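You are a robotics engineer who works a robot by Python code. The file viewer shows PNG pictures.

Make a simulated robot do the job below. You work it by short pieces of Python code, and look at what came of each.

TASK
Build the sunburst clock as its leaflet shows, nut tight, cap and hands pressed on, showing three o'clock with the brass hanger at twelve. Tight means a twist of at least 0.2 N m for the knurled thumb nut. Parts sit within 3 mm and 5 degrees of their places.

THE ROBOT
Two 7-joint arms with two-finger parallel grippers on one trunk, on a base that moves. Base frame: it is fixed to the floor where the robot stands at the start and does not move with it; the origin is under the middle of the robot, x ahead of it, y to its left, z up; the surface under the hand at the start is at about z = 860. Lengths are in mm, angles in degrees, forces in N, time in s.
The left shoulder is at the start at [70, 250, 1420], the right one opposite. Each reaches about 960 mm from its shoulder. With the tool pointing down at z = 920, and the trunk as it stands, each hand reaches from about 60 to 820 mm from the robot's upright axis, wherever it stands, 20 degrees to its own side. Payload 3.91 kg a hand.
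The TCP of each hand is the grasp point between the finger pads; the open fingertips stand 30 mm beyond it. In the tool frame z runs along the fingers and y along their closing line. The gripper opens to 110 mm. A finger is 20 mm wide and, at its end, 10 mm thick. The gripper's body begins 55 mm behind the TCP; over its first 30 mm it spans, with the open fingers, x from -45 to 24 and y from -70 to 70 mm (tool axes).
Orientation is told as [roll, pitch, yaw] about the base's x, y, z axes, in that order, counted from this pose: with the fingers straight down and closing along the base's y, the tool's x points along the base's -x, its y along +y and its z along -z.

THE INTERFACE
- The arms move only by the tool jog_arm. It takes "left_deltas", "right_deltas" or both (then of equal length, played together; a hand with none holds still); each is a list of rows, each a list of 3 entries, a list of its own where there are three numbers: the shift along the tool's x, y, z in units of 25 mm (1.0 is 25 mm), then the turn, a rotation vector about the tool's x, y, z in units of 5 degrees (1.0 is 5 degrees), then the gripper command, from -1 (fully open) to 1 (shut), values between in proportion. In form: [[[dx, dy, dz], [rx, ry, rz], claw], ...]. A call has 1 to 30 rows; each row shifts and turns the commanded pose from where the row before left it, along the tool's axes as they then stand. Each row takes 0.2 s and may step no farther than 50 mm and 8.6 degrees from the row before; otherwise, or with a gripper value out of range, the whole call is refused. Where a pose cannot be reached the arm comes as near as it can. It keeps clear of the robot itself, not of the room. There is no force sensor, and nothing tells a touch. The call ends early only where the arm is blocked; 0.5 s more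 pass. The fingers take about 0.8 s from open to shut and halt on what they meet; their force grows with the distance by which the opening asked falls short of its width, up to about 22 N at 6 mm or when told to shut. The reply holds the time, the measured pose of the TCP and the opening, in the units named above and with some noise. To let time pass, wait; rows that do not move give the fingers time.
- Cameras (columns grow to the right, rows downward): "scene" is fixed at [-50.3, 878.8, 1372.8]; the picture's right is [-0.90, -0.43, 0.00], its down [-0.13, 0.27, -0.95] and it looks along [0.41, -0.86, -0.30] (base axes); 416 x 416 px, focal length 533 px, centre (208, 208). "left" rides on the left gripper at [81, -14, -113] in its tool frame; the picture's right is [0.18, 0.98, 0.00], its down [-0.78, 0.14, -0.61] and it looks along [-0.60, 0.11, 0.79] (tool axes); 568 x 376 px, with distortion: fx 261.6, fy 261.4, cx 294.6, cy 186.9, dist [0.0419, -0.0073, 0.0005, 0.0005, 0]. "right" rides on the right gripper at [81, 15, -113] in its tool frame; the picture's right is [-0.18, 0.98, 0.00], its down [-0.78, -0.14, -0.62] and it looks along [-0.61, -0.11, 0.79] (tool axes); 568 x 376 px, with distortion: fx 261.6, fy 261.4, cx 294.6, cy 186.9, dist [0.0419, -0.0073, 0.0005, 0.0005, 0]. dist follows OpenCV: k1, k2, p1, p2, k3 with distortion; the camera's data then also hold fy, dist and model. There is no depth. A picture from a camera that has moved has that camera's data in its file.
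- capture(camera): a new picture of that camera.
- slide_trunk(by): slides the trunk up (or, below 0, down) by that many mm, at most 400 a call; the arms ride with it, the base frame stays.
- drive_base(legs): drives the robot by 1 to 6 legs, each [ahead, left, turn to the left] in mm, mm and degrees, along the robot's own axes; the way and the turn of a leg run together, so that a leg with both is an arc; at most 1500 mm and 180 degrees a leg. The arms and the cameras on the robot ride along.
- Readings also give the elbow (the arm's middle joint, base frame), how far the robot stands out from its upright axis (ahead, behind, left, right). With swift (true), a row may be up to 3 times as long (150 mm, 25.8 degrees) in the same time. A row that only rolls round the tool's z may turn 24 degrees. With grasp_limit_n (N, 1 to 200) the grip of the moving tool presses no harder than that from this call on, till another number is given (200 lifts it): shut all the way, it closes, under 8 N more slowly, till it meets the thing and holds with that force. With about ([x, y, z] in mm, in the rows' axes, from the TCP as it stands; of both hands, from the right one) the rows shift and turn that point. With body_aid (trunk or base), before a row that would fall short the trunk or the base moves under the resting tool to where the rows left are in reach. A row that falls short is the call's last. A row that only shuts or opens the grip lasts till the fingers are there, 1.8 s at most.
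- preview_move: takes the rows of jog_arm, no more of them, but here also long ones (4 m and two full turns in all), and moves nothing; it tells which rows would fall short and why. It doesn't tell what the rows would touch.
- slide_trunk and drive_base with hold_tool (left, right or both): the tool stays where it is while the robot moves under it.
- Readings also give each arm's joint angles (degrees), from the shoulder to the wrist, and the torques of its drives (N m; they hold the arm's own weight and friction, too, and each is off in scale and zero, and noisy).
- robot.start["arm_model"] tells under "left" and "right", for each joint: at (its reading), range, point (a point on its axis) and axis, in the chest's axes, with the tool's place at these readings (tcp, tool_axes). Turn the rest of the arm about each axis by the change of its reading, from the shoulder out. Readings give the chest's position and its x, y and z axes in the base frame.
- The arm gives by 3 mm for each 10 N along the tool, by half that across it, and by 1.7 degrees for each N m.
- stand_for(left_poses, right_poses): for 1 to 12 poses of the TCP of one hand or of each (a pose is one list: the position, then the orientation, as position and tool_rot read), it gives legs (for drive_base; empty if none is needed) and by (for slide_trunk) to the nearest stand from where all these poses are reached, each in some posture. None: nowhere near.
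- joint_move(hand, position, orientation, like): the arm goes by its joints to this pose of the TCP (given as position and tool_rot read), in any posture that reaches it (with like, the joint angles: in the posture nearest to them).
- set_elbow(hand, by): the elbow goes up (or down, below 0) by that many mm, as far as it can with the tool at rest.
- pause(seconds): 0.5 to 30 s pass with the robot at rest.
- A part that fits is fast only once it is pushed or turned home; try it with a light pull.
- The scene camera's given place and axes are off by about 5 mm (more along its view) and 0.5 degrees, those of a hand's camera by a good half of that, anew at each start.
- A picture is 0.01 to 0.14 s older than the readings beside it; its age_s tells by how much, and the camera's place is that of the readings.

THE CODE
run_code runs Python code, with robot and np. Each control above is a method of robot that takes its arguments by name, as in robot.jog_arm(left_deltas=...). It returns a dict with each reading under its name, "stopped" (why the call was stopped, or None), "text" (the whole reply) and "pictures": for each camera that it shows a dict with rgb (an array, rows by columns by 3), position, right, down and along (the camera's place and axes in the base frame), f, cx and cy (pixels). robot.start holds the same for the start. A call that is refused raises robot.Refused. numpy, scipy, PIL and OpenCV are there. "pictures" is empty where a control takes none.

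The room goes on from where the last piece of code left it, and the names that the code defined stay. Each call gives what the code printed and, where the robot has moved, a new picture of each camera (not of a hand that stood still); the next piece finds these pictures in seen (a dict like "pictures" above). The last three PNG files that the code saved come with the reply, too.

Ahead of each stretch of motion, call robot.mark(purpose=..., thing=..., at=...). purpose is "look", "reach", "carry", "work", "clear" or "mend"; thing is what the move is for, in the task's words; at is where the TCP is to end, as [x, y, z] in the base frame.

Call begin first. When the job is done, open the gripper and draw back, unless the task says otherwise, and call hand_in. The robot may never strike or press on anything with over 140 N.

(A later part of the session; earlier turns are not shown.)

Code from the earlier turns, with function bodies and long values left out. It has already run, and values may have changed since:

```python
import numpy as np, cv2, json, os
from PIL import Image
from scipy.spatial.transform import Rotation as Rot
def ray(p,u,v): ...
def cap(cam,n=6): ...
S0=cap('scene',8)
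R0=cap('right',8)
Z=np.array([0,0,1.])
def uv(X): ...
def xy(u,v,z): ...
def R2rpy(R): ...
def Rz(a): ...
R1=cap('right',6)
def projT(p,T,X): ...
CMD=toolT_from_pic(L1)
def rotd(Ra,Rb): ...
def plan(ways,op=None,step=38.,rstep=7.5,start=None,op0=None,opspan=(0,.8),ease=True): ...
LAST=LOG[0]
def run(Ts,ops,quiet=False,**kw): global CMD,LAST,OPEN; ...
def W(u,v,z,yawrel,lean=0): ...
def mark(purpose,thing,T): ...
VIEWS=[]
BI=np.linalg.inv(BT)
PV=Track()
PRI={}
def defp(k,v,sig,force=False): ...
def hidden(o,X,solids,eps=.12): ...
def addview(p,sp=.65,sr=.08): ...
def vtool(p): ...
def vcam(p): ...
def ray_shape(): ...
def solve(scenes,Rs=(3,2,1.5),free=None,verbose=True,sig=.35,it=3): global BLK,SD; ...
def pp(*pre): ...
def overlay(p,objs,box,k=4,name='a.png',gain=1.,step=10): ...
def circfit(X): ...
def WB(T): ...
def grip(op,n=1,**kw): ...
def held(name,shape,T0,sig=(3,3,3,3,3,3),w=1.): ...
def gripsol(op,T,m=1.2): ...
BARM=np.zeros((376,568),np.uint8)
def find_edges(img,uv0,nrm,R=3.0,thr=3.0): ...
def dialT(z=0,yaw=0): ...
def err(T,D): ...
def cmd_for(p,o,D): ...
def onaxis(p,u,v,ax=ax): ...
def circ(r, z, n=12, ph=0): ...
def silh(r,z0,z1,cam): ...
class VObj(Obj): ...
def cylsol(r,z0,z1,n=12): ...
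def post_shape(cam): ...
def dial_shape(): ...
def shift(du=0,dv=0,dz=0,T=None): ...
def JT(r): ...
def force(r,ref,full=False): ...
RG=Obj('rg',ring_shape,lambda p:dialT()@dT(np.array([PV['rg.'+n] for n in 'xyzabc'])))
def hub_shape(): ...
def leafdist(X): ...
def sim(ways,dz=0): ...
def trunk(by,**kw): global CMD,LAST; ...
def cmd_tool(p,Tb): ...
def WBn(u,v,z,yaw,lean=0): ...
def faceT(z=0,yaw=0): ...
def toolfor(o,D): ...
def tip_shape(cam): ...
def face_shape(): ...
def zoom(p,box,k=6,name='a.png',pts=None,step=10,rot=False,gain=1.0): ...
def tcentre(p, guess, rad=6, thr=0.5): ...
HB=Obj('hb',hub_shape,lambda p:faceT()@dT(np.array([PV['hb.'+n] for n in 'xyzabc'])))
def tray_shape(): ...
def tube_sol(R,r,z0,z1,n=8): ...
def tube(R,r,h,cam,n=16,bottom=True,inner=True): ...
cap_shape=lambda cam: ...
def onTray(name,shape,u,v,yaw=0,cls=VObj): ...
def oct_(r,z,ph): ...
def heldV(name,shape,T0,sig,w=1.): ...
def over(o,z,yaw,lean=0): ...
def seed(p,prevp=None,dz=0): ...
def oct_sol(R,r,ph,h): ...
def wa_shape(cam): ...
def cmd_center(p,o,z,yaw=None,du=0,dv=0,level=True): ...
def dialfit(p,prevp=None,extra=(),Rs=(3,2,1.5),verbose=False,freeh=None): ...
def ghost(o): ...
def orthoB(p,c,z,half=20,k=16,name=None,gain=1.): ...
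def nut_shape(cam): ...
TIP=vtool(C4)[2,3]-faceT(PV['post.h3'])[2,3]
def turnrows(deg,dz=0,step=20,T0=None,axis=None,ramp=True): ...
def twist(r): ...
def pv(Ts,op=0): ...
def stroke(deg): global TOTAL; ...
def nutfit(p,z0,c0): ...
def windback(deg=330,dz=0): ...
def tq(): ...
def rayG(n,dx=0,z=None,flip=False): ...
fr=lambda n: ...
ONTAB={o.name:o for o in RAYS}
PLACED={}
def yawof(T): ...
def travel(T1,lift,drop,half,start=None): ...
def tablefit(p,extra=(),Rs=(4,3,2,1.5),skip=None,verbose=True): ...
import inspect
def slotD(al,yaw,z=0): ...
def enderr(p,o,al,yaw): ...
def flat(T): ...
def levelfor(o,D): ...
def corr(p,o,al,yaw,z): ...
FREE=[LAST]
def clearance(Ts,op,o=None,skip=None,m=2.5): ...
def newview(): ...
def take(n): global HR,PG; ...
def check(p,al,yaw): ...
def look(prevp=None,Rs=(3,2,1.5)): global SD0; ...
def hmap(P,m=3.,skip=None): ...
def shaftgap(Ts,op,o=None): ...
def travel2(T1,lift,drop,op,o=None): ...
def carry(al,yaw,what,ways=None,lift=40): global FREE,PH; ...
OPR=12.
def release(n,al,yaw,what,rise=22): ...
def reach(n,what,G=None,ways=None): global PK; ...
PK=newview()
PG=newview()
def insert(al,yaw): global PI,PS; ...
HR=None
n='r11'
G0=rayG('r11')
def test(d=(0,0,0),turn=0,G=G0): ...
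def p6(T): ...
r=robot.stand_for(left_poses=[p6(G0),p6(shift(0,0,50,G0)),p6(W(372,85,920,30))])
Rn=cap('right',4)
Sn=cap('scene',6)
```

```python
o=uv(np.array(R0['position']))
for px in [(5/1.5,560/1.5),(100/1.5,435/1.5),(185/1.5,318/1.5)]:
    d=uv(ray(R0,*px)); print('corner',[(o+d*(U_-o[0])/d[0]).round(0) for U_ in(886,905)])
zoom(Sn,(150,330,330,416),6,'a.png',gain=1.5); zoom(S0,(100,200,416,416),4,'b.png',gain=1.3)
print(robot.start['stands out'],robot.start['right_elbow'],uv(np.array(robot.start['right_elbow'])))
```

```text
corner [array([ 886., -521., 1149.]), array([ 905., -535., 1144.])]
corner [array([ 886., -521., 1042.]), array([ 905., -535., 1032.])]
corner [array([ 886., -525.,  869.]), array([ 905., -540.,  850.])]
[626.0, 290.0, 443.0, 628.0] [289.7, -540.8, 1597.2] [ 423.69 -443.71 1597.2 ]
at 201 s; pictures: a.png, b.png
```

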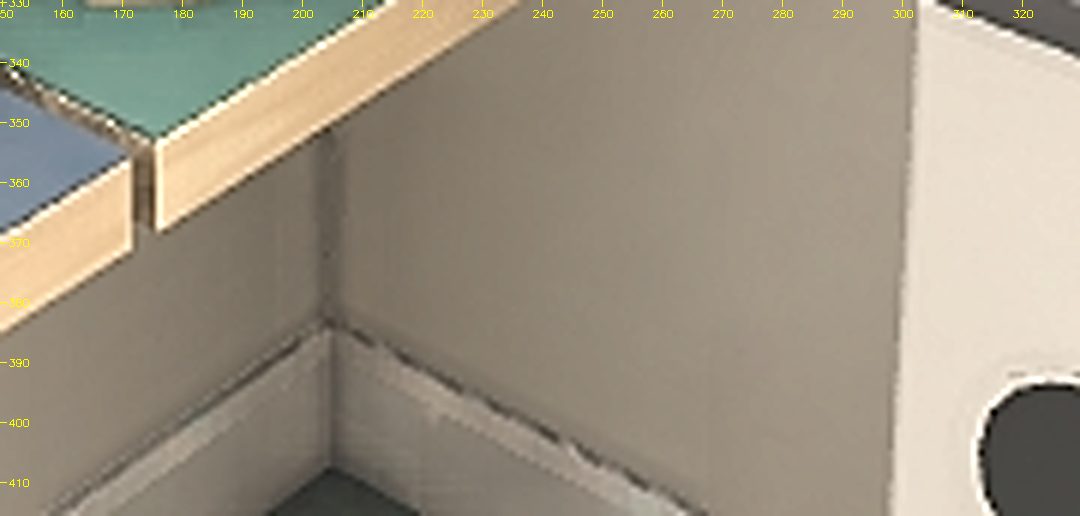

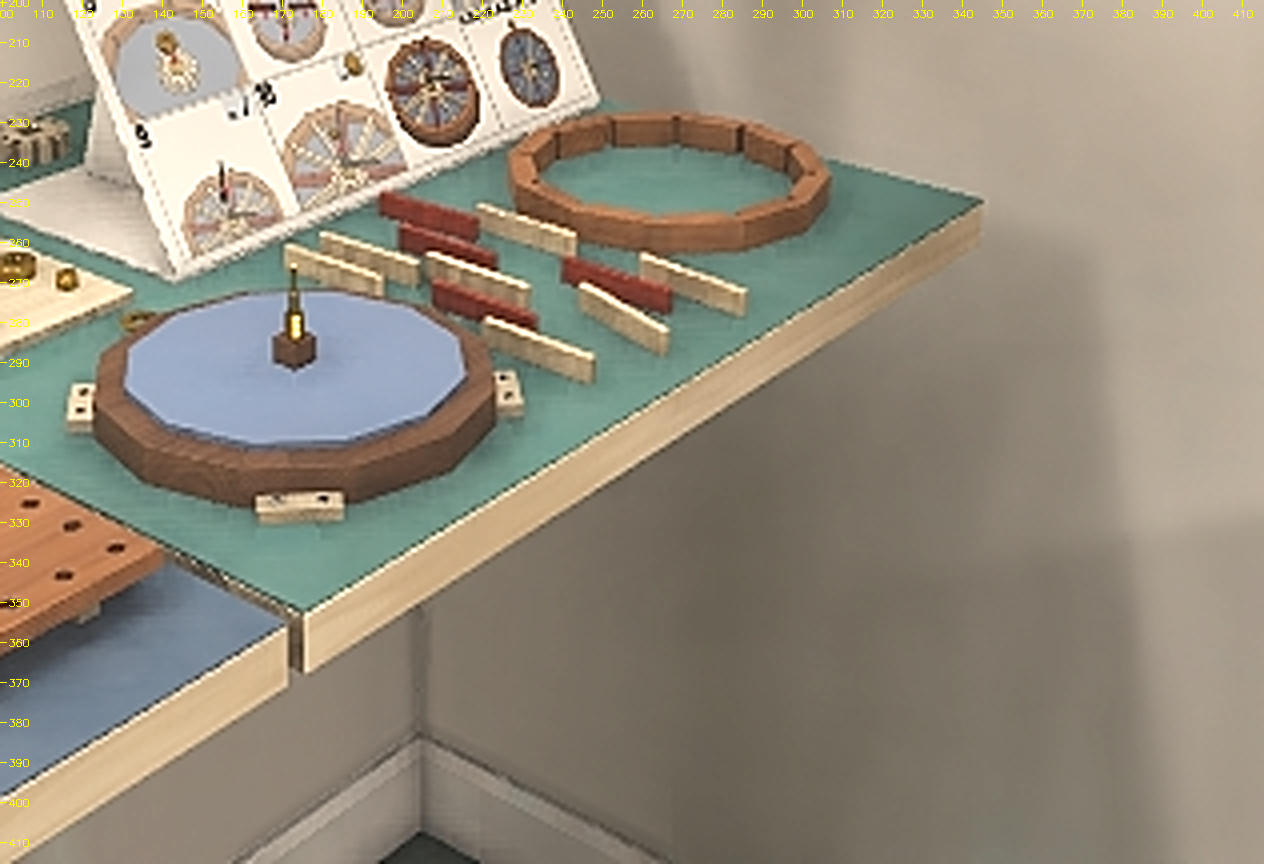

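```python
def take(n):
    global HR,PG
    grip(0,quiet=True); print('t',LAST['time'],'open',LAST['left_opening']); assert 4<LAST['left_opening']<6
    PG=newview(); addview(PG); seed(PG,PK); tablefit(PG,skip=n if len(ONTAB)>1 else None,Rs=(3,2,1.5),verbose=False)
    H=np.linalg.inv(vtool(PG))@ONTAB[n].place(PG); print('   in tool',H[:3,3],np.degrees(Rot.from_matrix(np.diag([-1.,1,-1])@H[:3,:3]).as_rotvec()))
    H[1,3]=0; b=np.degrees(Rot.from_matrix(np.diag([-1.,1,-1])@H[:3,:3]).as_rotvec())[1]
    H[:3,:3]=np.diag([-1.,1,-1])@Rot.from_euler('y',b,degrees=True).as_matrix()
    HR=held('h'+n,ray_shape,H,(.4,.15,.6,.15,.15,.2)); del ONTAB[n]
    solve([(PG,[HR])],(2,1.5),free=lambda k:k=='h'+n+'.x',verbose=False); print('   x by its end',PV['h'+n+'.x']); PRI['h'+n+'.x']=(PV['h'+n+'.x']*.8,.17)
def carry(al,yaw,what,ways=None,lift=40):
    global PH,FREE
    T1=levelfor(HR,slotD(al,yaw,18.8)); ways=travel2(T1,lift,10,5.5,HR) if ways is None else ways
    Ts,ops=plan(ways[:-1]+[shift(0,0,2.5,T1)],step=33); Ts.append(T1); ops.append(0); t=pv(Ts,0); c=clearance(Ts,5.5,HR)
    print(len(Ts),t,c,shaftgap(Ts,5.5,HR)); assert 'every row' in t and c[0]>3
    mark('carry',what,shift(0,0,-18.8,T1)); run(Ts,ops,quiet=True); FREE=[LAST]; print('t',LAST['time'],'open',LAST['left_opening'],'q',LAST['left_joint angles'])
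    PH=look(None,(5,3,2,1.5)); check(PH,al,yaw)
reach('r10','pale ray'); take('r10'); carry(120,-60,'pale ray')
overlay(PH,[HR,RG,HB]+list(PLACED.values()),(200,40,400,240),4,'a.png')
```

```text
bow 0
14 every row is in reach [ 10.3 393.7  63.6 942.7]
t 204.0 q [54.5, -14.2, -119.5, 92.2, -126.6, 75.2, -75.6]
F54 tool-cmd [-0.4  -0.66 -1.6 ] rot [ 0.14  0.01 -0.08]
F54/r8 n149 r0.41  F54/r10 n109 r0.49  F54/r11 n158 r0.22  F54/rg n193 r0.17  F54/hb n6 r0.57  F54/pr7 n77 r0.45  F54/pr4 n27 r0.54  F54/pr2 n34 r0.23  F54/pr5 n41 r0.25  F54/pr6 n72 r0.22
    F54 actual-cmd [-0.43 -0.1  -1.62] sd [0.04 0.04 0.07]
   ray in tool [-0.39  0.22 33.03]
t 204.5 open 4.9
F55 tool-cmd [-0.05 -0.75 -1.44] rot [ 0.12  0.1  -0.09]
    F55 actual-cmd [-0.19 -0.1  -1.52] sd [0.05 0.06 0.07]
   in tool [-0.2   0.14 33.12] [-0.01 -0.08 -0.08]
   x by its end 0.38143487650346447
   bow 18
12 every row is in reach [  7.2 393.2 164.3 941.3] 16.24134116918073
t 207.2 open 4.9 q [72.8, 13.9, -131.8, 124.2, -133.6, 65.9, -113.6]
F56 tool-cmd [-0.01  0.06  0.08] rot [-0.04 -0.09 -0.08]
F56/rg n494 r0.28  F56/face n31 r0.44  F56/pr9 n110 r0.24  F56/pr3 n57 r0.30  F56/pr12 n75 r0.27  F56/pr1 n58 r0.33  F56/pr6 n12 r0.29
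   held [ 0.28 -0.04 -0.19 -0.02 -0.06  0.03] actual-cmd [-0.3   0.12  0.04] sd [0.05 0.06 0.07]
   ray vs slot: along -0.28 | hub end lat -0.04 z 18.83 | ring end lat -0.34 z 18.48 | rot [ 0.05 -0.27  0.23]
at 207 s; pictures: scene, left, a.png
```

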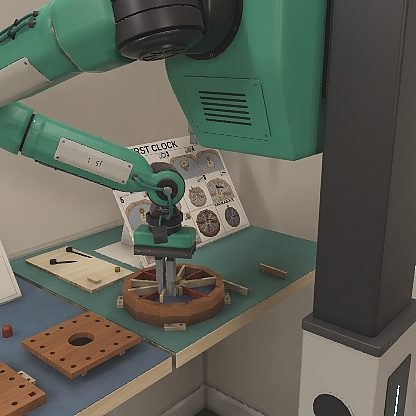

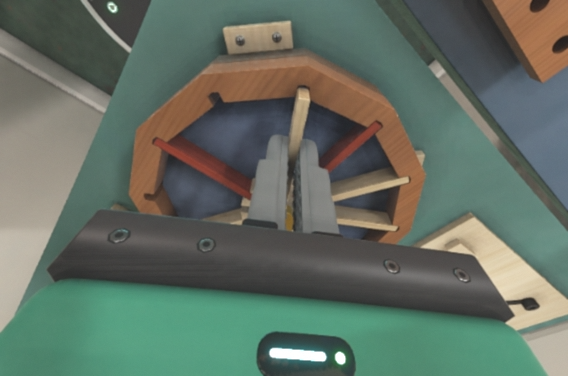

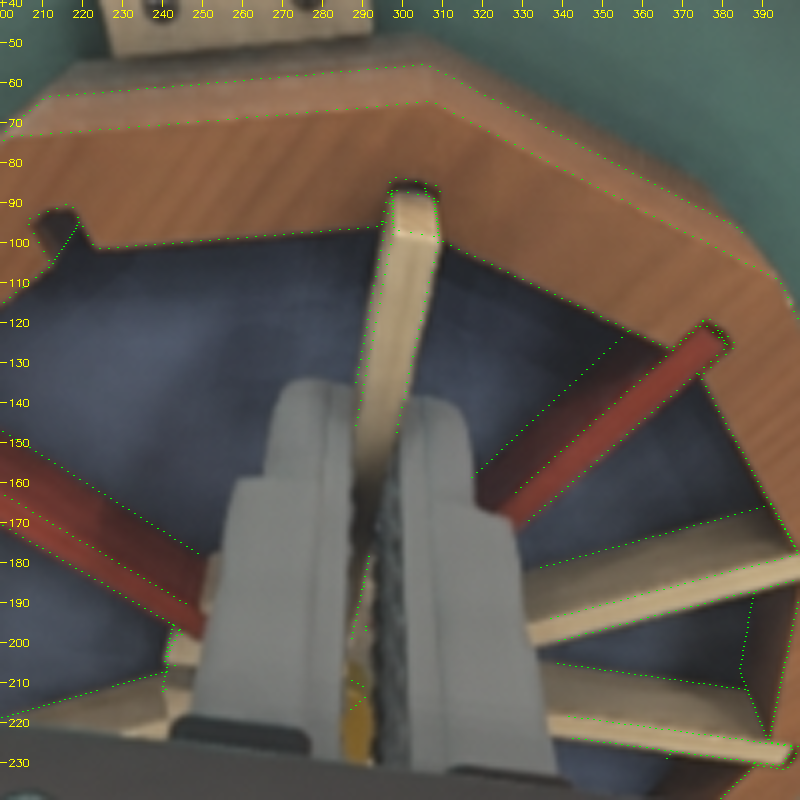

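```python
def insert(al,yaw):
    global PI,PS
    e=err(HR.place(PH),slotD(al,yaw)); assert abs(e[5])<.45 and e[2]>16.5, e
    for k in 'z': PRI[HR.name+'.'+k]=(PV[HR.name+'.'+k],.15)
    T=corr(PH,HR,al,yaw,12.7); h=CMD[2,3]-T[2,3]; b0,x0=PV[HR.name+'.b'],PV[HR.name+'.x']
    run([shift(0,0,h*.88,T),shift(0,0,h*.62,T),shift(0,0,h*.29,T),T],[0]*4,quiet=True); f=force(LAST,FREE)[0]; ref=LAST
    PI=look(PH); E=check(PI,al,yaw); print('   force',f)
    assert f[2]<4.5 and E[2,3]<13.6 and abs(PV[HR.name+'.b']-b0)<.25 and abs(PV[HR.name+'.x']-x0)<.35
    T=shift(0,0,-E[2,3]-.5)
    run([shift(0,0,8.5,T),shift(0,0,3.5,T),shift(0,0,.8,T),T],[0]*4,quiet=True); f=force(LAST,[ref])[0]
    PS=look(PI); E=check(PS,al,yaw); print('t',LAST['time'],'   force',f); assert E[2,3]<1.1 and f[2]<10
insert(120,-60)
overlay(PS,[HR,RG,HB]+list(PLACED.values()),(200,40,400,240),4,'b.png')
```

```text
F57 tool-cmd [-0.13 -0.28  1.07] rot [ 0.06 -0.14 -0.12]
F57/rg n502 r0.34  F57/face n31 r0.32  F57/pr9 n115 r0.46  F57/pr3 n57 r0.44  F57/pr12 n78 r0.22  F57/pr1 n52 r0.42
   held [ 0.24 -0.01 -0.2  -0.02 -0.03 -0.01] actual-cmd [-0.26  0.36 -0.08] sd [0.05 0.06 0.07]
   ray vs slot: along -0.22 | hub end lat 0.18 z 12.72 | ring end lat -0.03 z 12.40 | rot [-0.06 -0.24  0.16]
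   force [-0.38 -1.83 -0.2 ]
F58 tool-cmd [ 0.91 -0.23 -0.35] rot [ 0.    0.03 -0.08]
F58/rg n513 r0.38  F58/face n24 r0.41  F58/pr9 n123 r0.28  F58/pr3 n55 r0.55  F58/pr12 n81 r0.23  F58/pr1 n19 r0.53
   held [ 0.57 -0.   -0.11 -0.05  0.1  -0.02] actual-cmd [0.04 0.04 0.22] sd [0.04 0.05 0.06]
   ray vs slot: along 0.42 | hub end lat 0.24 z -0.16 | ring end lat 0.12 z -0.06 | rot [-0.09  0.08  0.1 ]
t 209.6    force [0.12 1.95 1.18]
at 210 s; pictures: scene, left, b.png
```

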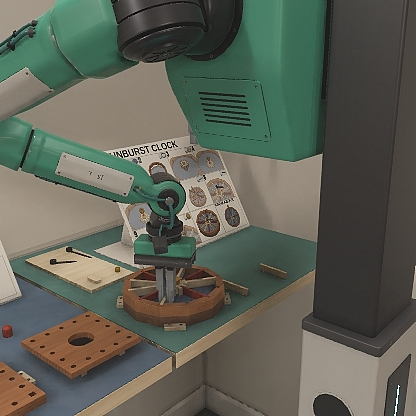

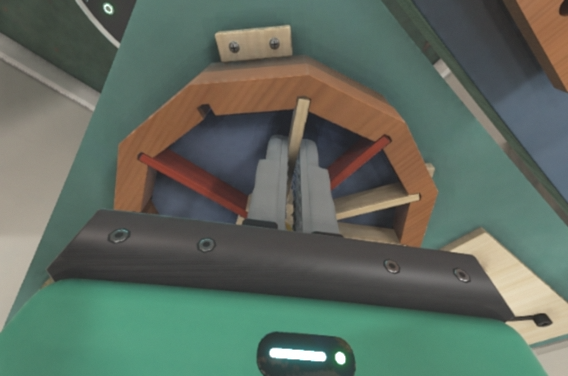

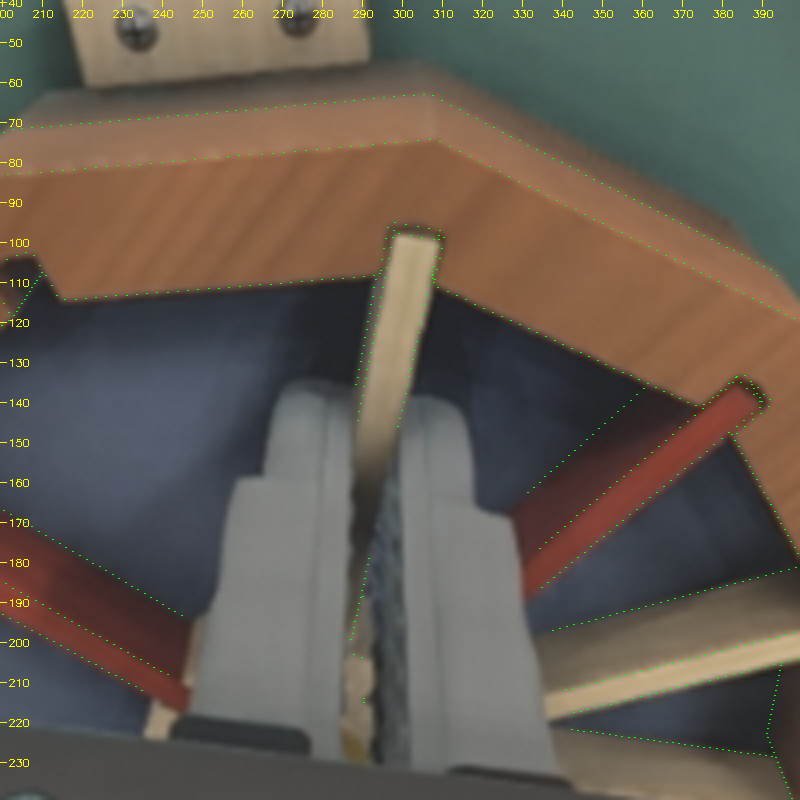

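```python
release('r10',120,-60,'pale ray'); HR=None
G=shift(0,0,.8,rayG('r8'))
reach('r8','pale ray',G,travel2(G,0,36,OPR)); take('r8'); carry(150,-30,'pale ray',lift=46)
overlay(PH,[HR,RG,HB]+list(PLACED.values()),(200,40,400,240),4,'a.png')
insert(150,-30)
overlay(PS,[HR,RG,HB]+list(PLACED.values()),(200,40,400,240),4,'b.png')
```

```text
t 210.9 open 12.2
   bow 0
12 every row is in reach [  6.3 361.5   2.7 939. ]
t 213.8 q [49.2, -2.1, -113.5, 101.5, -134.9, 81.8, -65.1]
F59 tool-cmd [ 0.15 -0.4   0.41] rot [-0.11 -0.1   0.14]
F59/r8 n112 r0.50  F59/r11 n191 r0.26  F59/rg n291 r0.19  F59/hb n24 r0.60  F59/pr9 n113 r0.37  F59/pr3 n52 r0.32  F59/pr6 n26 r0.36  F59/pr10 n75 r0.54
    F59 actual-cmd [-0.52  0.18 -0.92] sd [0.04 0.05 0.04]
   ray in tool [-0.49 -0.31 34.53]
t 214.3 open 5.0
F60 tool-cmd [0.11 0.17 1.24] rot [-0.2  -0.06  0.07]
    F60 actual-cmd [ 0.25 -0.02 -0.61] sd [0.05 0.06 0.04]
   in tool [ 0.25 -0.17 34.83] [-0.3   0.   -0.06]
   x by its end 0.3720948008535642
   bow 0
9 every row is in reach [  7.1 372.4 142.7 943. ] 16.286154075385824
t 216.6 open 5.0 q [62.5, 16.1, -122.6, 124.2, -136.1, 76.6, -88.0]
F61 tool-cmd [ 0.15 -0.4   0.1 ] rot [-0.11 -0.14 -0.16]
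F61/rg n478 r0.33  F61/face n39 r0.86  F61/pr7 n8 r0.80  F61/pr9 n79 r0.68  F61/pr3 n65 r0.18  F61/pr12 n57 r0.24  F61/pr6 n107 r0.33  F61/pr10 n65 r0.23
   held [ 0.24  0.03 -0.16 -0.08 -0.07 -0.01] actual-cmd [-0.56  0.08 -0.43] sd [0.05 0.07 0.07]
   ray vs slot: along -0.54 | hub end lat 0.07 z 18.37 | ring end lat -0.24 z 18.04 | rot [ 0.08 -0.25  0.24]
F62 tool-cmd [ 1.1  -0.13  0.47] rot [-0.09 -0.11 -0.17]
F62/rg n510 r0.35  F62/face n32 r0.92  F62/pr7 n5 r0.39  F62/pr9 n79 r0.67  F62/pr3 n71 r0.16  F62/pr12 n59 r0.31  F62/pr6 n110 r0.37  F62/pr10 n67 r0.28
   held [ 0.3   0.05 -0.16 -0.08 -0.07 -0.02] actual-cmd [ 0.15 -0.3   0.18] sd [0.05 0.06 0.07]
   ray vs slot: along 0.85 | hub end lat 0.13 z 13.47 | ring end lat -0.14 z 13.16 | rot [ 0.05 -0.24  0.21]
   force [-0.28 -0.58  2.18]
F63 tool-cmd [ 0.49 -0.2   0.22] rot [-0.13  0.02 -0.18]
F63/rg n510 r0.39  F63/face n28 r0.51  F63/pr9 n80 r0.74  F63/pr3 n74 r0.20  F63/pr12 n19 r0.61  F63/pr6 n35 r0.74  F63/pr10 n64 r0.16
   held [ 0.47  0.05 -0.11 -0.07  0.07 -0.04] actual-cmd [-0.11 -0.21  0.2 ] sd [0.04 0.05 0.07]
   ray vs slot: along 0.65 | hub end lat 0.16 z -0.47 | ring end lat -0.16 z -0.39 | rot [0.15 0.07 0.24]
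t 218.8    force [ 0.02  0.18 -1.25]
at 219 s; pictures: scene, left, a.png, b.png
```

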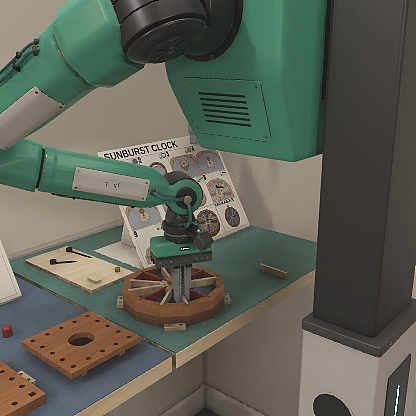

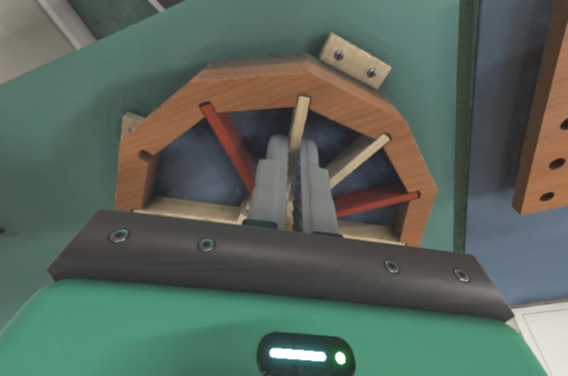

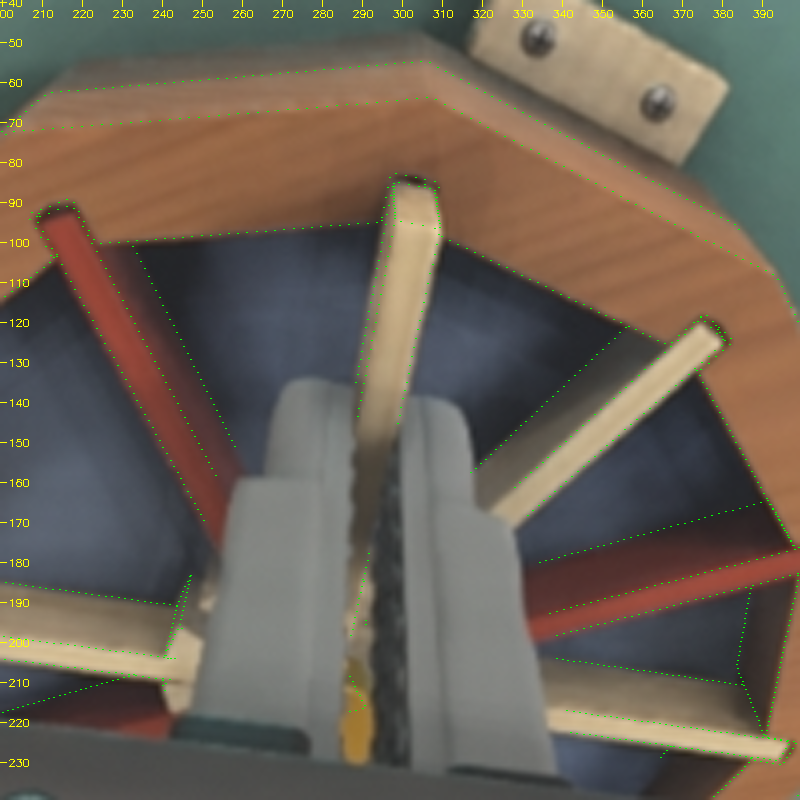

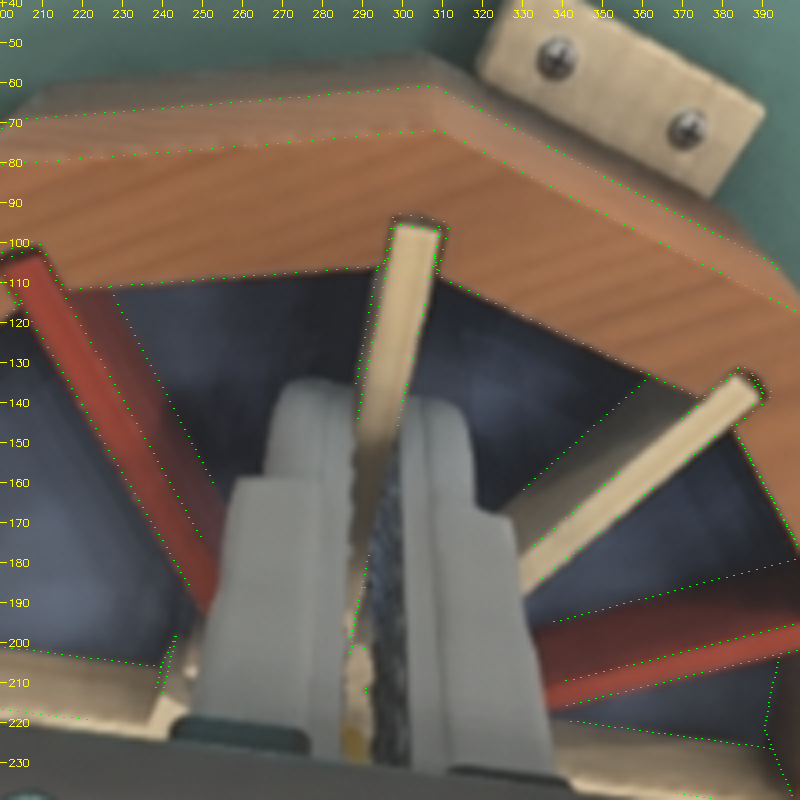

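```python
release('r8',150,-30,'pale ray',rise=27); HR=None
Pa=look(None,(4,3,2,1.5)); print('before',vtool(Pa)[:3,3]-uv(CMD[:3,3]),rotd((BI@CMD)[:3,:3],vtool(Pa)[:3,:3]))
mark('reach','pale ray',rayG('r11'))
r=robot.drive_base(legs=[[-85,0,0]],hold_tool='left'); LAST=r; print(r['stopped']); print(r['text'][:1100])
Pb=look(None,(6,4,3,2,1.5)); print('after',vtool(Pb)[:3,3]-uv(CMD[:3,3]),rotd((BI@CMD)[:3,:3],vtool(Pb)[:3,:3]))
overlay(Pb,[RG,HB]+list(PLACED.values()),(120,30,440,240),3,'a.png')
```

```text
t 220.1 open 12.0
F64 tool-cmd [ 0.34 -0.57  0.5 ] rot [-0.16 -0.03 -0.18]
F64/hb n16 r0.58  F64/rg n503 r0.30  F64/face n40 r0.78  F64/pr7 n5 r0.51  F64/pr4 n2 r0.16  F64/pr9 n74 r0.54  F64/pr3 n59 r0.25  F64/pr12 n47 r0.25  F64/pr6 n93 r0.31  F64/pr10 n67 r0.20  F64/pr8 n87 r0.29
before [ 0.09 -0.37 -0.31] [-0.21 -0.07 -0.29]
None
time: 222.9
left_position: [397.3, 37.9, 947.9]
left_tool_rot: [0.2, 0.0, -45.5]
left_opening: 12.0
left_joint angles: [68.5, 19.1, -118.4, 117.7, -126.7, 71.2, -99.8]
left_joint torques: [18.74, -0.77, 7.57, 5.76, 0.29, 0.18, -0.19]
left_elbow: [583.5, 329.5, 1270.0]
right_position: [454.2, -363.9, 1159.5]
right_tool_rot: [0.1, 0.1, -15.6]
right_opening: 109.9
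right_joint angles: [-47.0, 132.8, 21.0, 119.0, 102.4, -48.1, 49.7]
right_joint torques: [18.18, 8.68, 4.74, -2.03, 0.06, -0.12, 0.08]
right_elbow: [208.8, -503.3, 1592.2]
trunk travel left (down, up): [-855.0, 85.0]
robot x, y, heading: [74.7, 97.9, -15.6]
stands out: [546.0, 290.0, 439.0, 628.0]
chest position: [80.6, 89.8, 1420.3]
chest axes: [[0.9636, -0.2675, -0.0032], [0.2675, 0.9636, 0.001], [0.0028, -0.0018, 1.0]]
F65 tool-cmd [ 0.4  -0.57  0.84] rot [-0.18 -0.02 -0.18]
F65/hb n17 r0.30  F65/rg n495 r0.28  F65/face n53 r0.42  F65/pr7 n16 r0.12  F65/pr4 n2 r0.11  F65/pr9 n76 r0.47  F65/pr3 n65 r0.20  F65/pr12 n47 r0.30  F65/pr6 n92 r0.27  F65/pr10 n67 r0.31  F65/pr8 n86 r0.30
after [ 0.18 -0.27  0.12] [-0.22 -0.04 -0.25]
at 223 s; pictures: scene, right, left, a.png
```

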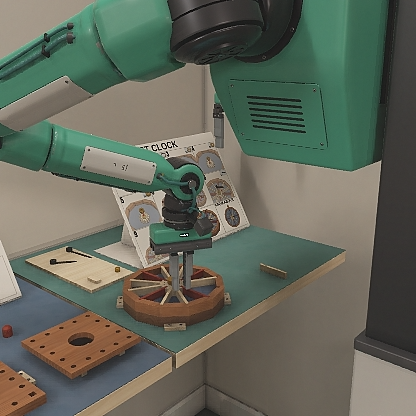

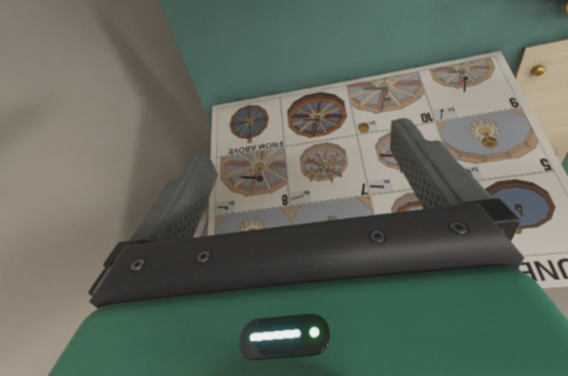

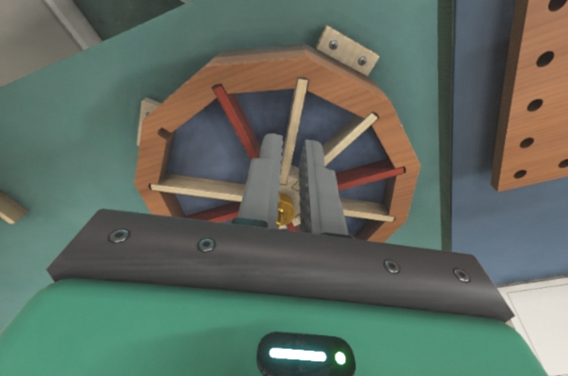

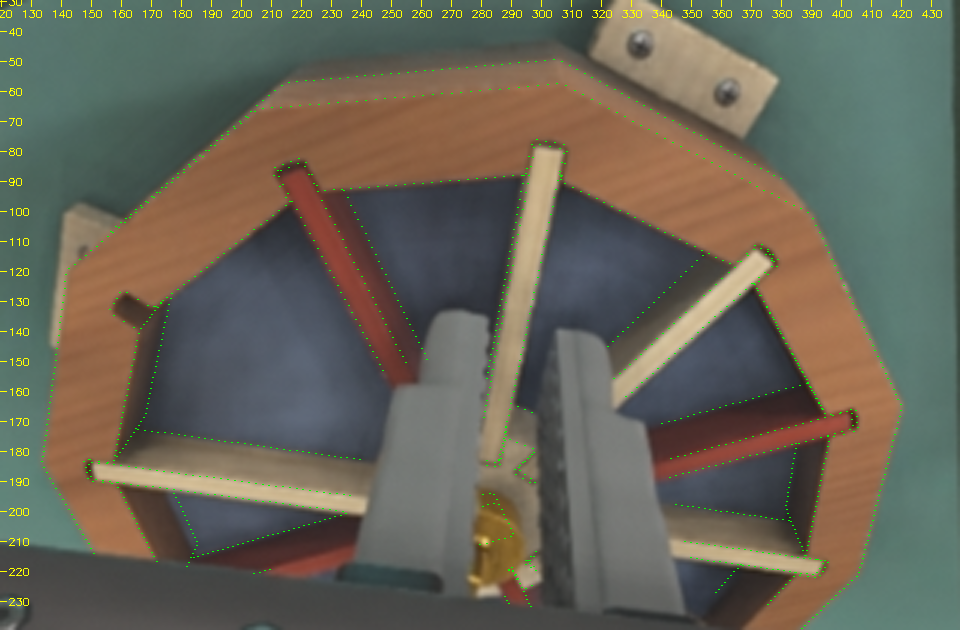

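```python
G=shift(0,0,.6,rayG('r11'))
reach('r11','pale ray',G); take('r11'); carry(210,30,'pale ray')
overlay(PH,[HR,RG,HB]+list(PLACED.values()),(200,40,400,240),4,'a.png')
```

```text
bow 0
12 every row is in reach [ 14.2 372.8 141.8 946.7]
t 225.6 q [52.9, -18.7, -111.0, 74.6, -123.2, 75.5, -79.5]
F66 tool-cmd [ 2.63 -1.81  0.33] rot [-0.2  -0.31  0.04]
F66/r11 n128 r0.56  F66/rg n90 r0.19  F66/pr7 n50 r0.19  F66/pr4 n11 r0.14  F66/pr2 n20 r0.17  F66/pr5 n32 r0.25
    F66 actual-cmd [ 1.65 -1.08 -0.96] sd [0.1  0.08 0.17]
   ray in tool [ 1.93  0.83 34.28]
t 226.1 open 4.9
F67 tool-cmd [ 1.78 -1.15 -0.15] rot [-0.22 -0.23  0.04]
    F67 actual-cmd [ 1.48 -0.46 -1.05] sd [0.11 0.07 0.18]
   in tool [ 1.69  0.19 34.19] [-0.27  0.3   0.08]
   x by its end 0.021416125976389075
   bow 0
11 every row is in reach [  6.9 373.9  86.  942.4] 20.05712318120341
t 228.8 open 4.9 q [56.5, 15.1, -105.9, 111.1, -129.7, 81.3, -46.0]
F68 tool-cmd [1.71 0.27 0.66] rot [-0.07  0.02 -0.01]
F68/rg n500 r0.26  F68/face n37 r0.43  F68/pr7 n109 r0.23  F68/pr9 n68 r0.39  F68/pr2 n14 r0.25  F68/pr5 n105 r0.28  F68/pr6 n84 r0.58  F68/pr10 n59 r0.30  F68/pr8 n78 r0.18
   held [-0.03  0.09 -0.03 -0.08 -0.05 -0.06] actual-cmd [ 0.85 -0.04  0.18] sd [0.05 0.06 0.07]
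   ray vs slot: along 0.71 | hub end lat -0.35 z 18.83 | ring end lat -0.29 z 19.08 | rot [ 0.01  0.19 -0.05]
at 229 s; pictures: scene, left, a.png
```

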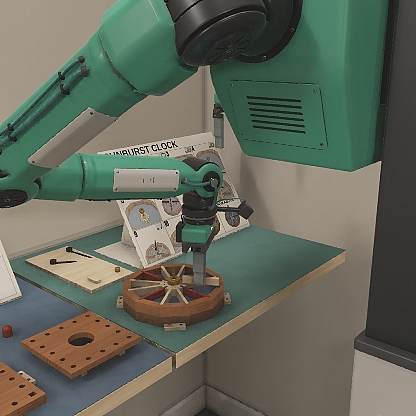

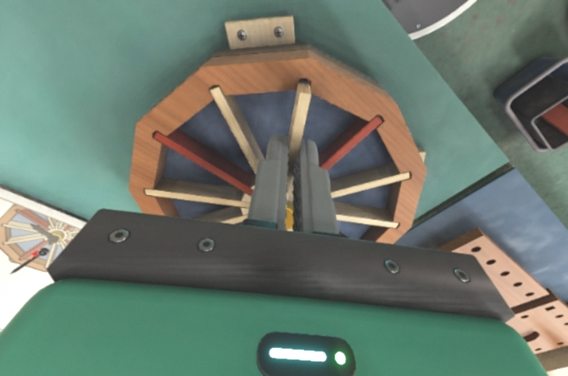

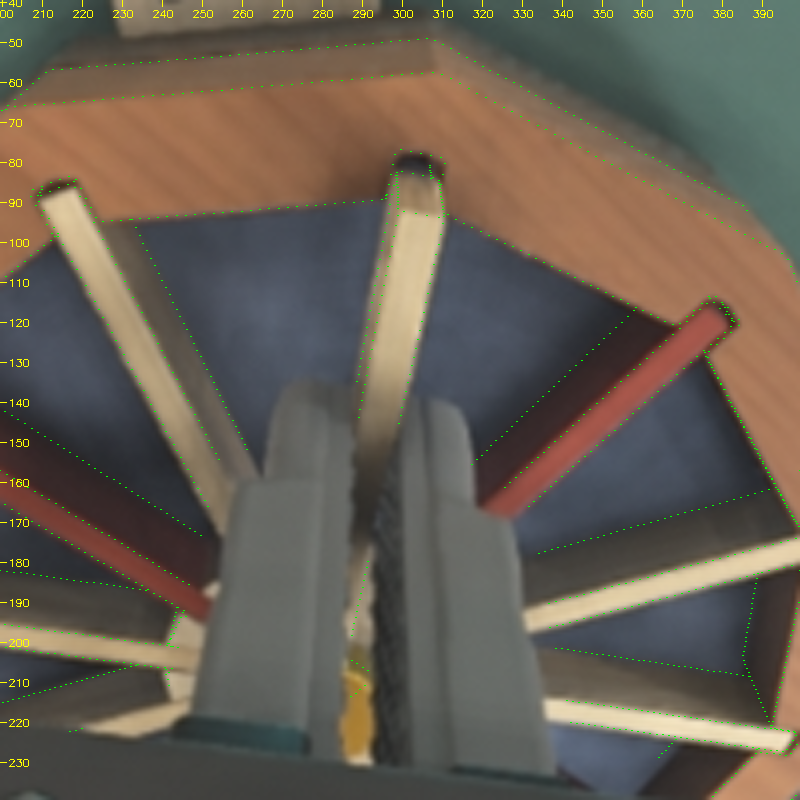

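```python
insert(210,30)
overlay(PS,[HR,RG,HB]+list(PLACED.values()),(200,40,400,240),4,'b.png')
```

```text
F69 tool-cmd [ 1.64 -0.31 -1.17] rot [-0.18  0.02 -0.02]
F69/rg n506 r0.25  F69/face n36 r0.61  F69/pr7 n112 r0.22  F69/pr9 n66 r0.32  F69/pr2 n5 r0.39  F69/pr5 n102 r0.27  F69/pr6 n80 r0.46  F69/pr10 n55 r0.26  F69/pr8 n79 r0.28
   held [-0.1   0.08 -0.04 -0.08 -0.02 -0.03] actual-cmd [ 1.32 -0.18 -0.04] sd [0.04 0.06 0.07]
   ray vs slot: along 0.24 | hub end lat -0.33 z 12.31 | ring end lat -0.28 z 12.61 | rot [ 0.09  0.23 -0.04]
   force [-0.31  0.66  0.15]
F70 tool-cmd [ 1.29 -0.35  1.03] rot [-0.03 -0.16 -0.04]
F70/rg n520 r0.35  F70/face n32 r0.83  F70/pr7 n113 r0.28  F70/pr9 n63 r0.26  F70/pr5 n48 r0.46  F70/pr6 n82 r0.21  F70/pr10 n20 r0.58  F70/pr8 n82 r0.26
   held [ 0.12  0.02  0.   -0.06  0.04 -0.01] actual-cmd [ 1.01 -0.06  0.38] sd [0.04 0.05 0.06]
   ray vs slot: along 0.34 | hub end lat -0.19 z -0.13 | ring end lat -0.11 z 0.07 | rot [ 0.05  0.16 -0.07]
t 230.6    force [0.41 2.06 4.16]
at 231 s; pictures: scene, left, b.png
```

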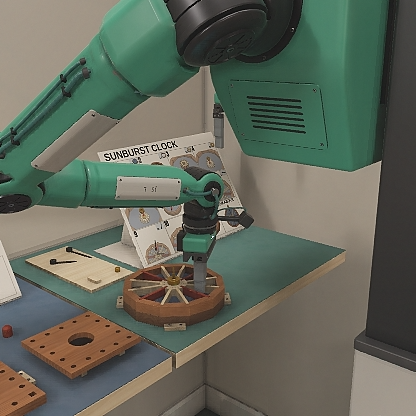

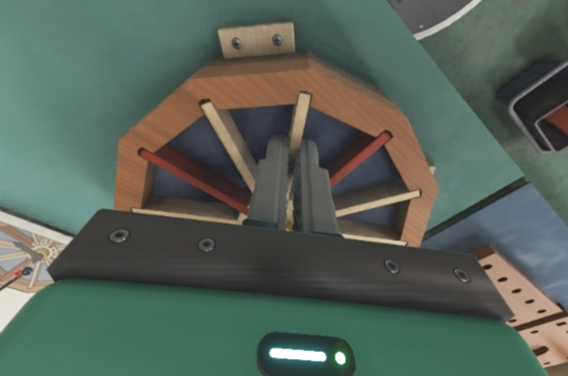

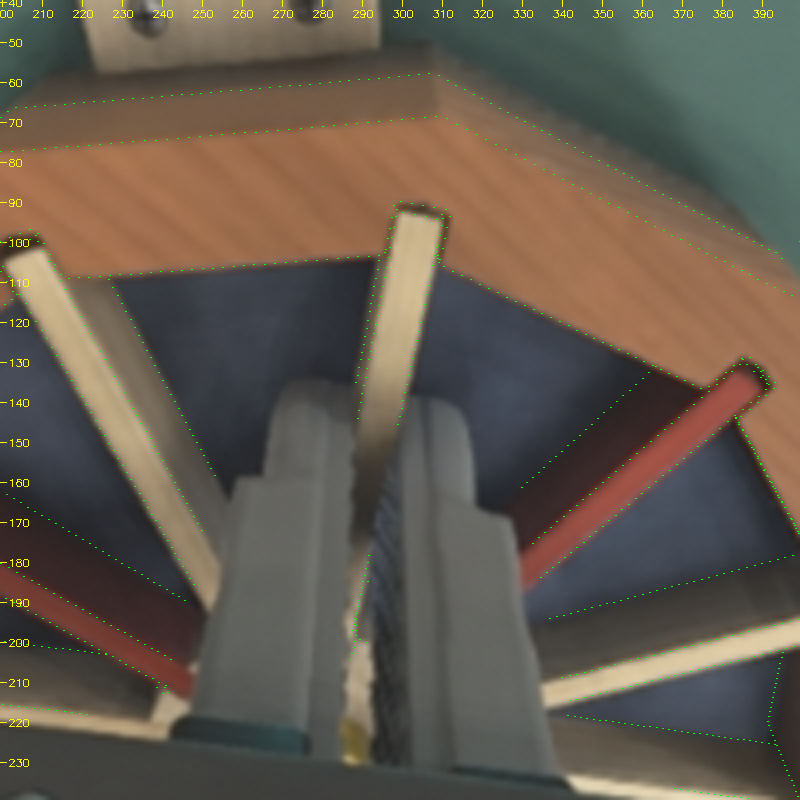

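```python
VT={p['tag']:p for p in VIEWS}
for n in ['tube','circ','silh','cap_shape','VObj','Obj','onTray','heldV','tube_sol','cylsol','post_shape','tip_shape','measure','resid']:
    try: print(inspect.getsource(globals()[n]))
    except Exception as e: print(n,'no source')
for nm,X in (('hour',[772,169,872]),('min',[808.5,96,872]),('cap',[617.5,100,870])):
    out=[]
    for p in VIEWS:
        if p['tag']+'.x' not in PV: continue
        T=vcam(p); X=np.array(X,float); q=projT(p,T,X[None])[0]
        if (X-T[:3,3])@T[:3,2]>20 and 0<q[0]<568 and 0<q[1]<376 and not BARM[int(q[1]),int(q[0])] and not hidden(T[:3,3],X[None],gripsol(p['open'],vtool(p)))[0]: out.append((p['tag'],int(q[0]),int(q[1]),int(np.linalg.norm(X-T[:3,3]))))
    print(nm,out)
a=zoom(VT['F26'],(130,145,235,230),12,'a.png',gain=2.2)
```

```text
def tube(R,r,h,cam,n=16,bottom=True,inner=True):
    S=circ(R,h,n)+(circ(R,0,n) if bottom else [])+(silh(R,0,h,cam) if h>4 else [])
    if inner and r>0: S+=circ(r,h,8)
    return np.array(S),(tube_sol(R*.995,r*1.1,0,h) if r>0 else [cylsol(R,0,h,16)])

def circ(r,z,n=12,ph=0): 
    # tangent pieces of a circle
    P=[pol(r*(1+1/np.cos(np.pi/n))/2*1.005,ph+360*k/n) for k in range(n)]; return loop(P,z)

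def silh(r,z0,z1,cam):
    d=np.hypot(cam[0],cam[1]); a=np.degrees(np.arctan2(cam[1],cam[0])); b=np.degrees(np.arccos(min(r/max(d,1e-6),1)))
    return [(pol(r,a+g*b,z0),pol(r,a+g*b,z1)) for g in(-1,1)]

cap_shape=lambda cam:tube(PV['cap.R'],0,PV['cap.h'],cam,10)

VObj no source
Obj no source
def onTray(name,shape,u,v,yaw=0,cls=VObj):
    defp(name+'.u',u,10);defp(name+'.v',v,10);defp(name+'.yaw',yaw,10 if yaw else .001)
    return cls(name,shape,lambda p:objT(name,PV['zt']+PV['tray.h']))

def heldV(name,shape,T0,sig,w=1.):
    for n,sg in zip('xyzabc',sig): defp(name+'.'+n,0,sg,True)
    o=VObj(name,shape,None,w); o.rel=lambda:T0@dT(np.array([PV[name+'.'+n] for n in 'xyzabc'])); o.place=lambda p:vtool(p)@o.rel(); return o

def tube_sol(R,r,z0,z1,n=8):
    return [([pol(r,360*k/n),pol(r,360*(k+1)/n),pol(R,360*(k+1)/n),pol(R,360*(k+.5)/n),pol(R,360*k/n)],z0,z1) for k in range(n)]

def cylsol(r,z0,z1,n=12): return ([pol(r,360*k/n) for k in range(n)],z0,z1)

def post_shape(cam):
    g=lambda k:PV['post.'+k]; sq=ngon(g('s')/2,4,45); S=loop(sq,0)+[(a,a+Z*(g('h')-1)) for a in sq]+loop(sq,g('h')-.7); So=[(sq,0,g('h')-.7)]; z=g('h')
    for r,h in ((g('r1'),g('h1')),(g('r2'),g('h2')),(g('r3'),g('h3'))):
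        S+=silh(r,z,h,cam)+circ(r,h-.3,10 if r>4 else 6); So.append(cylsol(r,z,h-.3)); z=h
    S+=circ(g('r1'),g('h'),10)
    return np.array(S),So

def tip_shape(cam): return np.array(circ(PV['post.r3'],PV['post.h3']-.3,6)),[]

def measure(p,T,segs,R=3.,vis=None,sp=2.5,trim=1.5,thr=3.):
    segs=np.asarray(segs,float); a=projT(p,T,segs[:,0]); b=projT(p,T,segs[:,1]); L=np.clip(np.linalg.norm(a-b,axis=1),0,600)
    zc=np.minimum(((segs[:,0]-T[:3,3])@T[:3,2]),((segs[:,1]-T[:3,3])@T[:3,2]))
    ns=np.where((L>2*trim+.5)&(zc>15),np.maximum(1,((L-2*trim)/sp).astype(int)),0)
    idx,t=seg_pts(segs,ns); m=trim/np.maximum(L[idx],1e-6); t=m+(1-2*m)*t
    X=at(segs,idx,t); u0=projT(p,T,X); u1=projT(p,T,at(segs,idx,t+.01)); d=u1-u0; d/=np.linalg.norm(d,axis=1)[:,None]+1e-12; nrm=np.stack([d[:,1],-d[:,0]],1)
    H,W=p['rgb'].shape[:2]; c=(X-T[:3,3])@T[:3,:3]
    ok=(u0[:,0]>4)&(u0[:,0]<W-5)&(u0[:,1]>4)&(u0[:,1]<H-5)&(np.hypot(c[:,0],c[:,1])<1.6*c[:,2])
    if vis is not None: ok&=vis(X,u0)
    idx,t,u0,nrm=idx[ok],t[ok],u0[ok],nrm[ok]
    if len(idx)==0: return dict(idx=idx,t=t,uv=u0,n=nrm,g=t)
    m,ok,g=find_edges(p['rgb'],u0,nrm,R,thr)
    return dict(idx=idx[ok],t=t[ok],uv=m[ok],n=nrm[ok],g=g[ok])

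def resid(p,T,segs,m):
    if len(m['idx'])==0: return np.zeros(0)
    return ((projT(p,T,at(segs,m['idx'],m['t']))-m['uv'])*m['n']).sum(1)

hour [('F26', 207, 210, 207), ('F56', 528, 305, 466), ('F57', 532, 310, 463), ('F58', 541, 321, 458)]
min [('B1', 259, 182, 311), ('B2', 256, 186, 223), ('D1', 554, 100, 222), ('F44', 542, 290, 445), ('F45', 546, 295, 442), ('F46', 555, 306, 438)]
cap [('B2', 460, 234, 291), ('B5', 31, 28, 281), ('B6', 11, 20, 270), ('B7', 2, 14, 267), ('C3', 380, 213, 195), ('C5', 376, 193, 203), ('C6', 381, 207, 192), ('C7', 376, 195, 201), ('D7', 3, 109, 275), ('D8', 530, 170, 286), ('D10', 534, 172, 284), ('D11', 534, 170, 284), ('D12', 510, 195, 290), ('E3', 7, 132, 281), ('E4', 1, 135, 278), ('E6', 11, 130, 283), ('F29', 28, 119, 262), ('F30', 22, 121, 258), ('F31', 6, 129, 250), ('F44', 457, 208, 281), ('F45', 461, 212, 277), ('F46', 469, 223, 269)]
at 231 s; pictures: a.png
```

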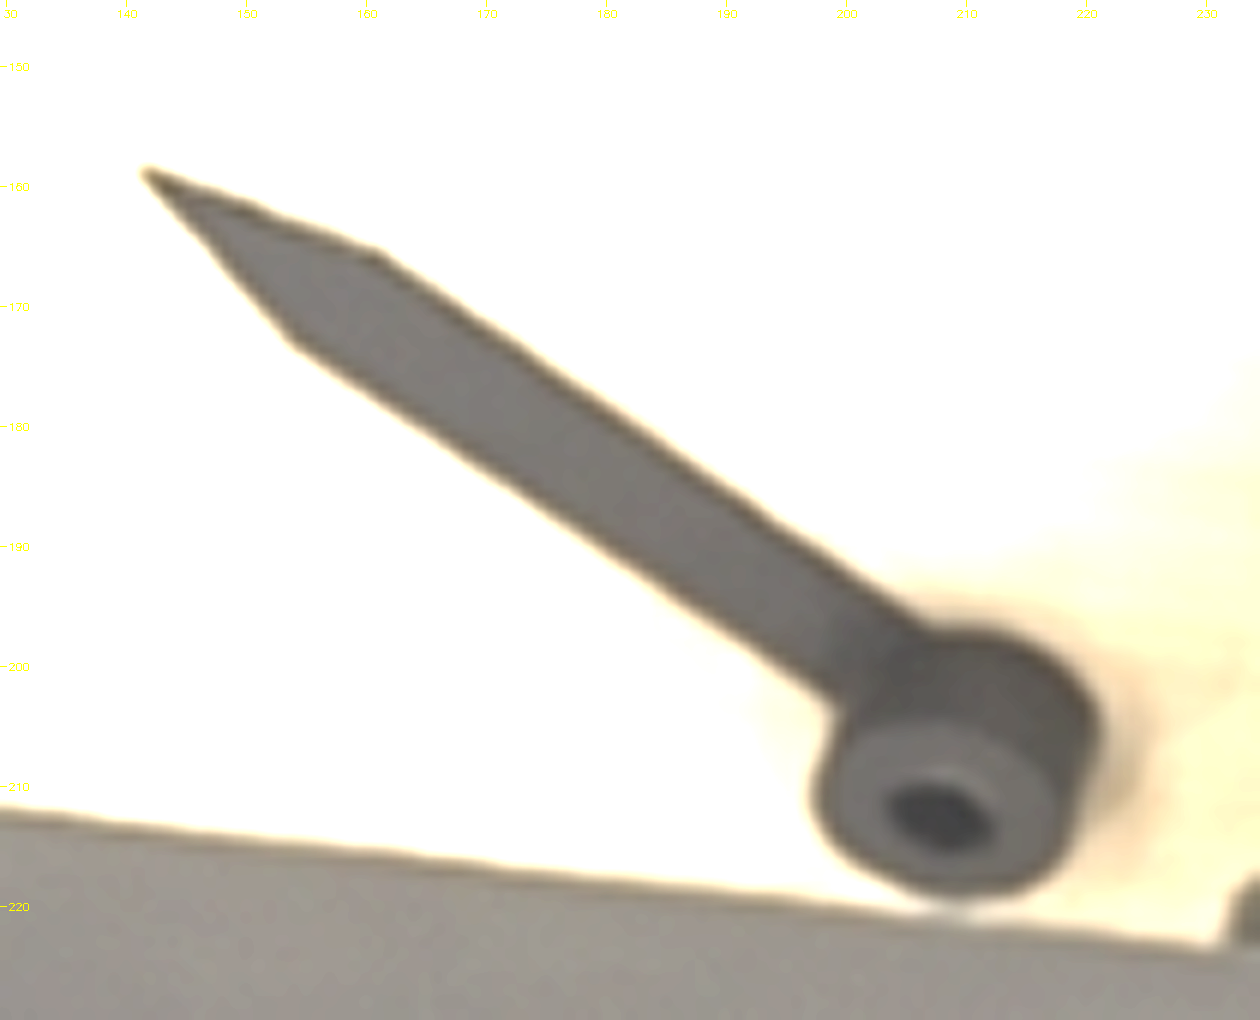

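```python
def hand_shape(nm):
    def f(cam):
        R,r,h,w,t,L1,L=[PV[nm+'.'+k] for k in('R','r','h','w','t','L1','L')]; x0=np.sqrt(R*R-w*w/4)
        S=list(circ(R,h,12))+list(circ(R,0,12))+silh(R,0,h,cam)+list(circ(r,h,6))
        P=[np.array(x,float) for x in[(x0,-w/2,0),(L1,-w/2,0),(L,0,0),(L1,w/2,0),(x0,w/2,0)]]
        for z in(0,t): S+=[(P[i]+Z*z,P[i+1]+Z*z) for i in range(4)]
        So=tube_sol(R*.995,r*1.1,0,h)+[(P,0,t)]
        return np.array(S),So
    return f
for nm,vals in (('ho',(8,3,9,7,1.5,43,56)),('mi',(7.5,2.2,8,6,1.5,66,81))):
    for k,v_,sg in zip(('R','r','h','w','t','L1','L'),vals,(1.5,1,2,1.5,.5,4,4)): defp(nm+'.'+k,v_,sg,True)
F=VT['F26']; zT=PV['zt']+PV['tray.h']
def onzB(p,px,z):
    T=vcam(p); from scipy.optimize import least_squares as ls
    return np.r_[ls(lambda x:projT(p,T,np.array([[x[0],x[1],z]]))[0]-px,T[:2,3]+T[:2,2]*200).x,z]
c=onzB(F,[207.7,212.3],zT+9); tp=onzB(F,[141.5,158.5],zT+.7); print(c,tp,np.linalg.norm((tp-c)[:2]))
for k in('u','v','yaw'): PV.pop('hour0.'+k,None); PV.pop('min0.'+k,None)
HO0=onTray('hour0',hand_shape('ho'),c[0],c[1],np.degrees(np.arctan2(*(tp-c)[1::-1])))
solve([(F,[HO0])],(3,2,1.5),free=lambda k:k.startswith(('hour0.','ho.'))); pp('hour0','ho.')
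a=overlay(F,[HO0],(130,145,235,230),10,'a.png',gain=1.6)
b=zoom(VT['B2'],(235,90,290,200),10,None,gain=1.8); c_=zoom(VT['D1'],(500,50,568,160),10,None,gain=1.8)
Image.fromarray(np.hstack([b,c_])).save('b.png'); Image.fromarray(VT['D1']['rgb']).save('c.png')
```

```text
[771.79 169.73 874.44] [738.12 125.77 866.14] 55.375293571314714
F26/hour0 n102 r0.31
ho.R=8.05(0.13)  ho.r=3.06(0.18)  ho.h=9.08(0.27)  ho.w=10.12(0.26)  ho.t=0.46(0.19)  ho.L1=44.19(0.75)  ho.L=57.71(0.70)  hour0.u=772.06(0.24)  hour0.v=169.76(0.11)  hour0.yaw=-127.06(0.28)
at 231 s; pictures: a.png, b.png, c.png
```

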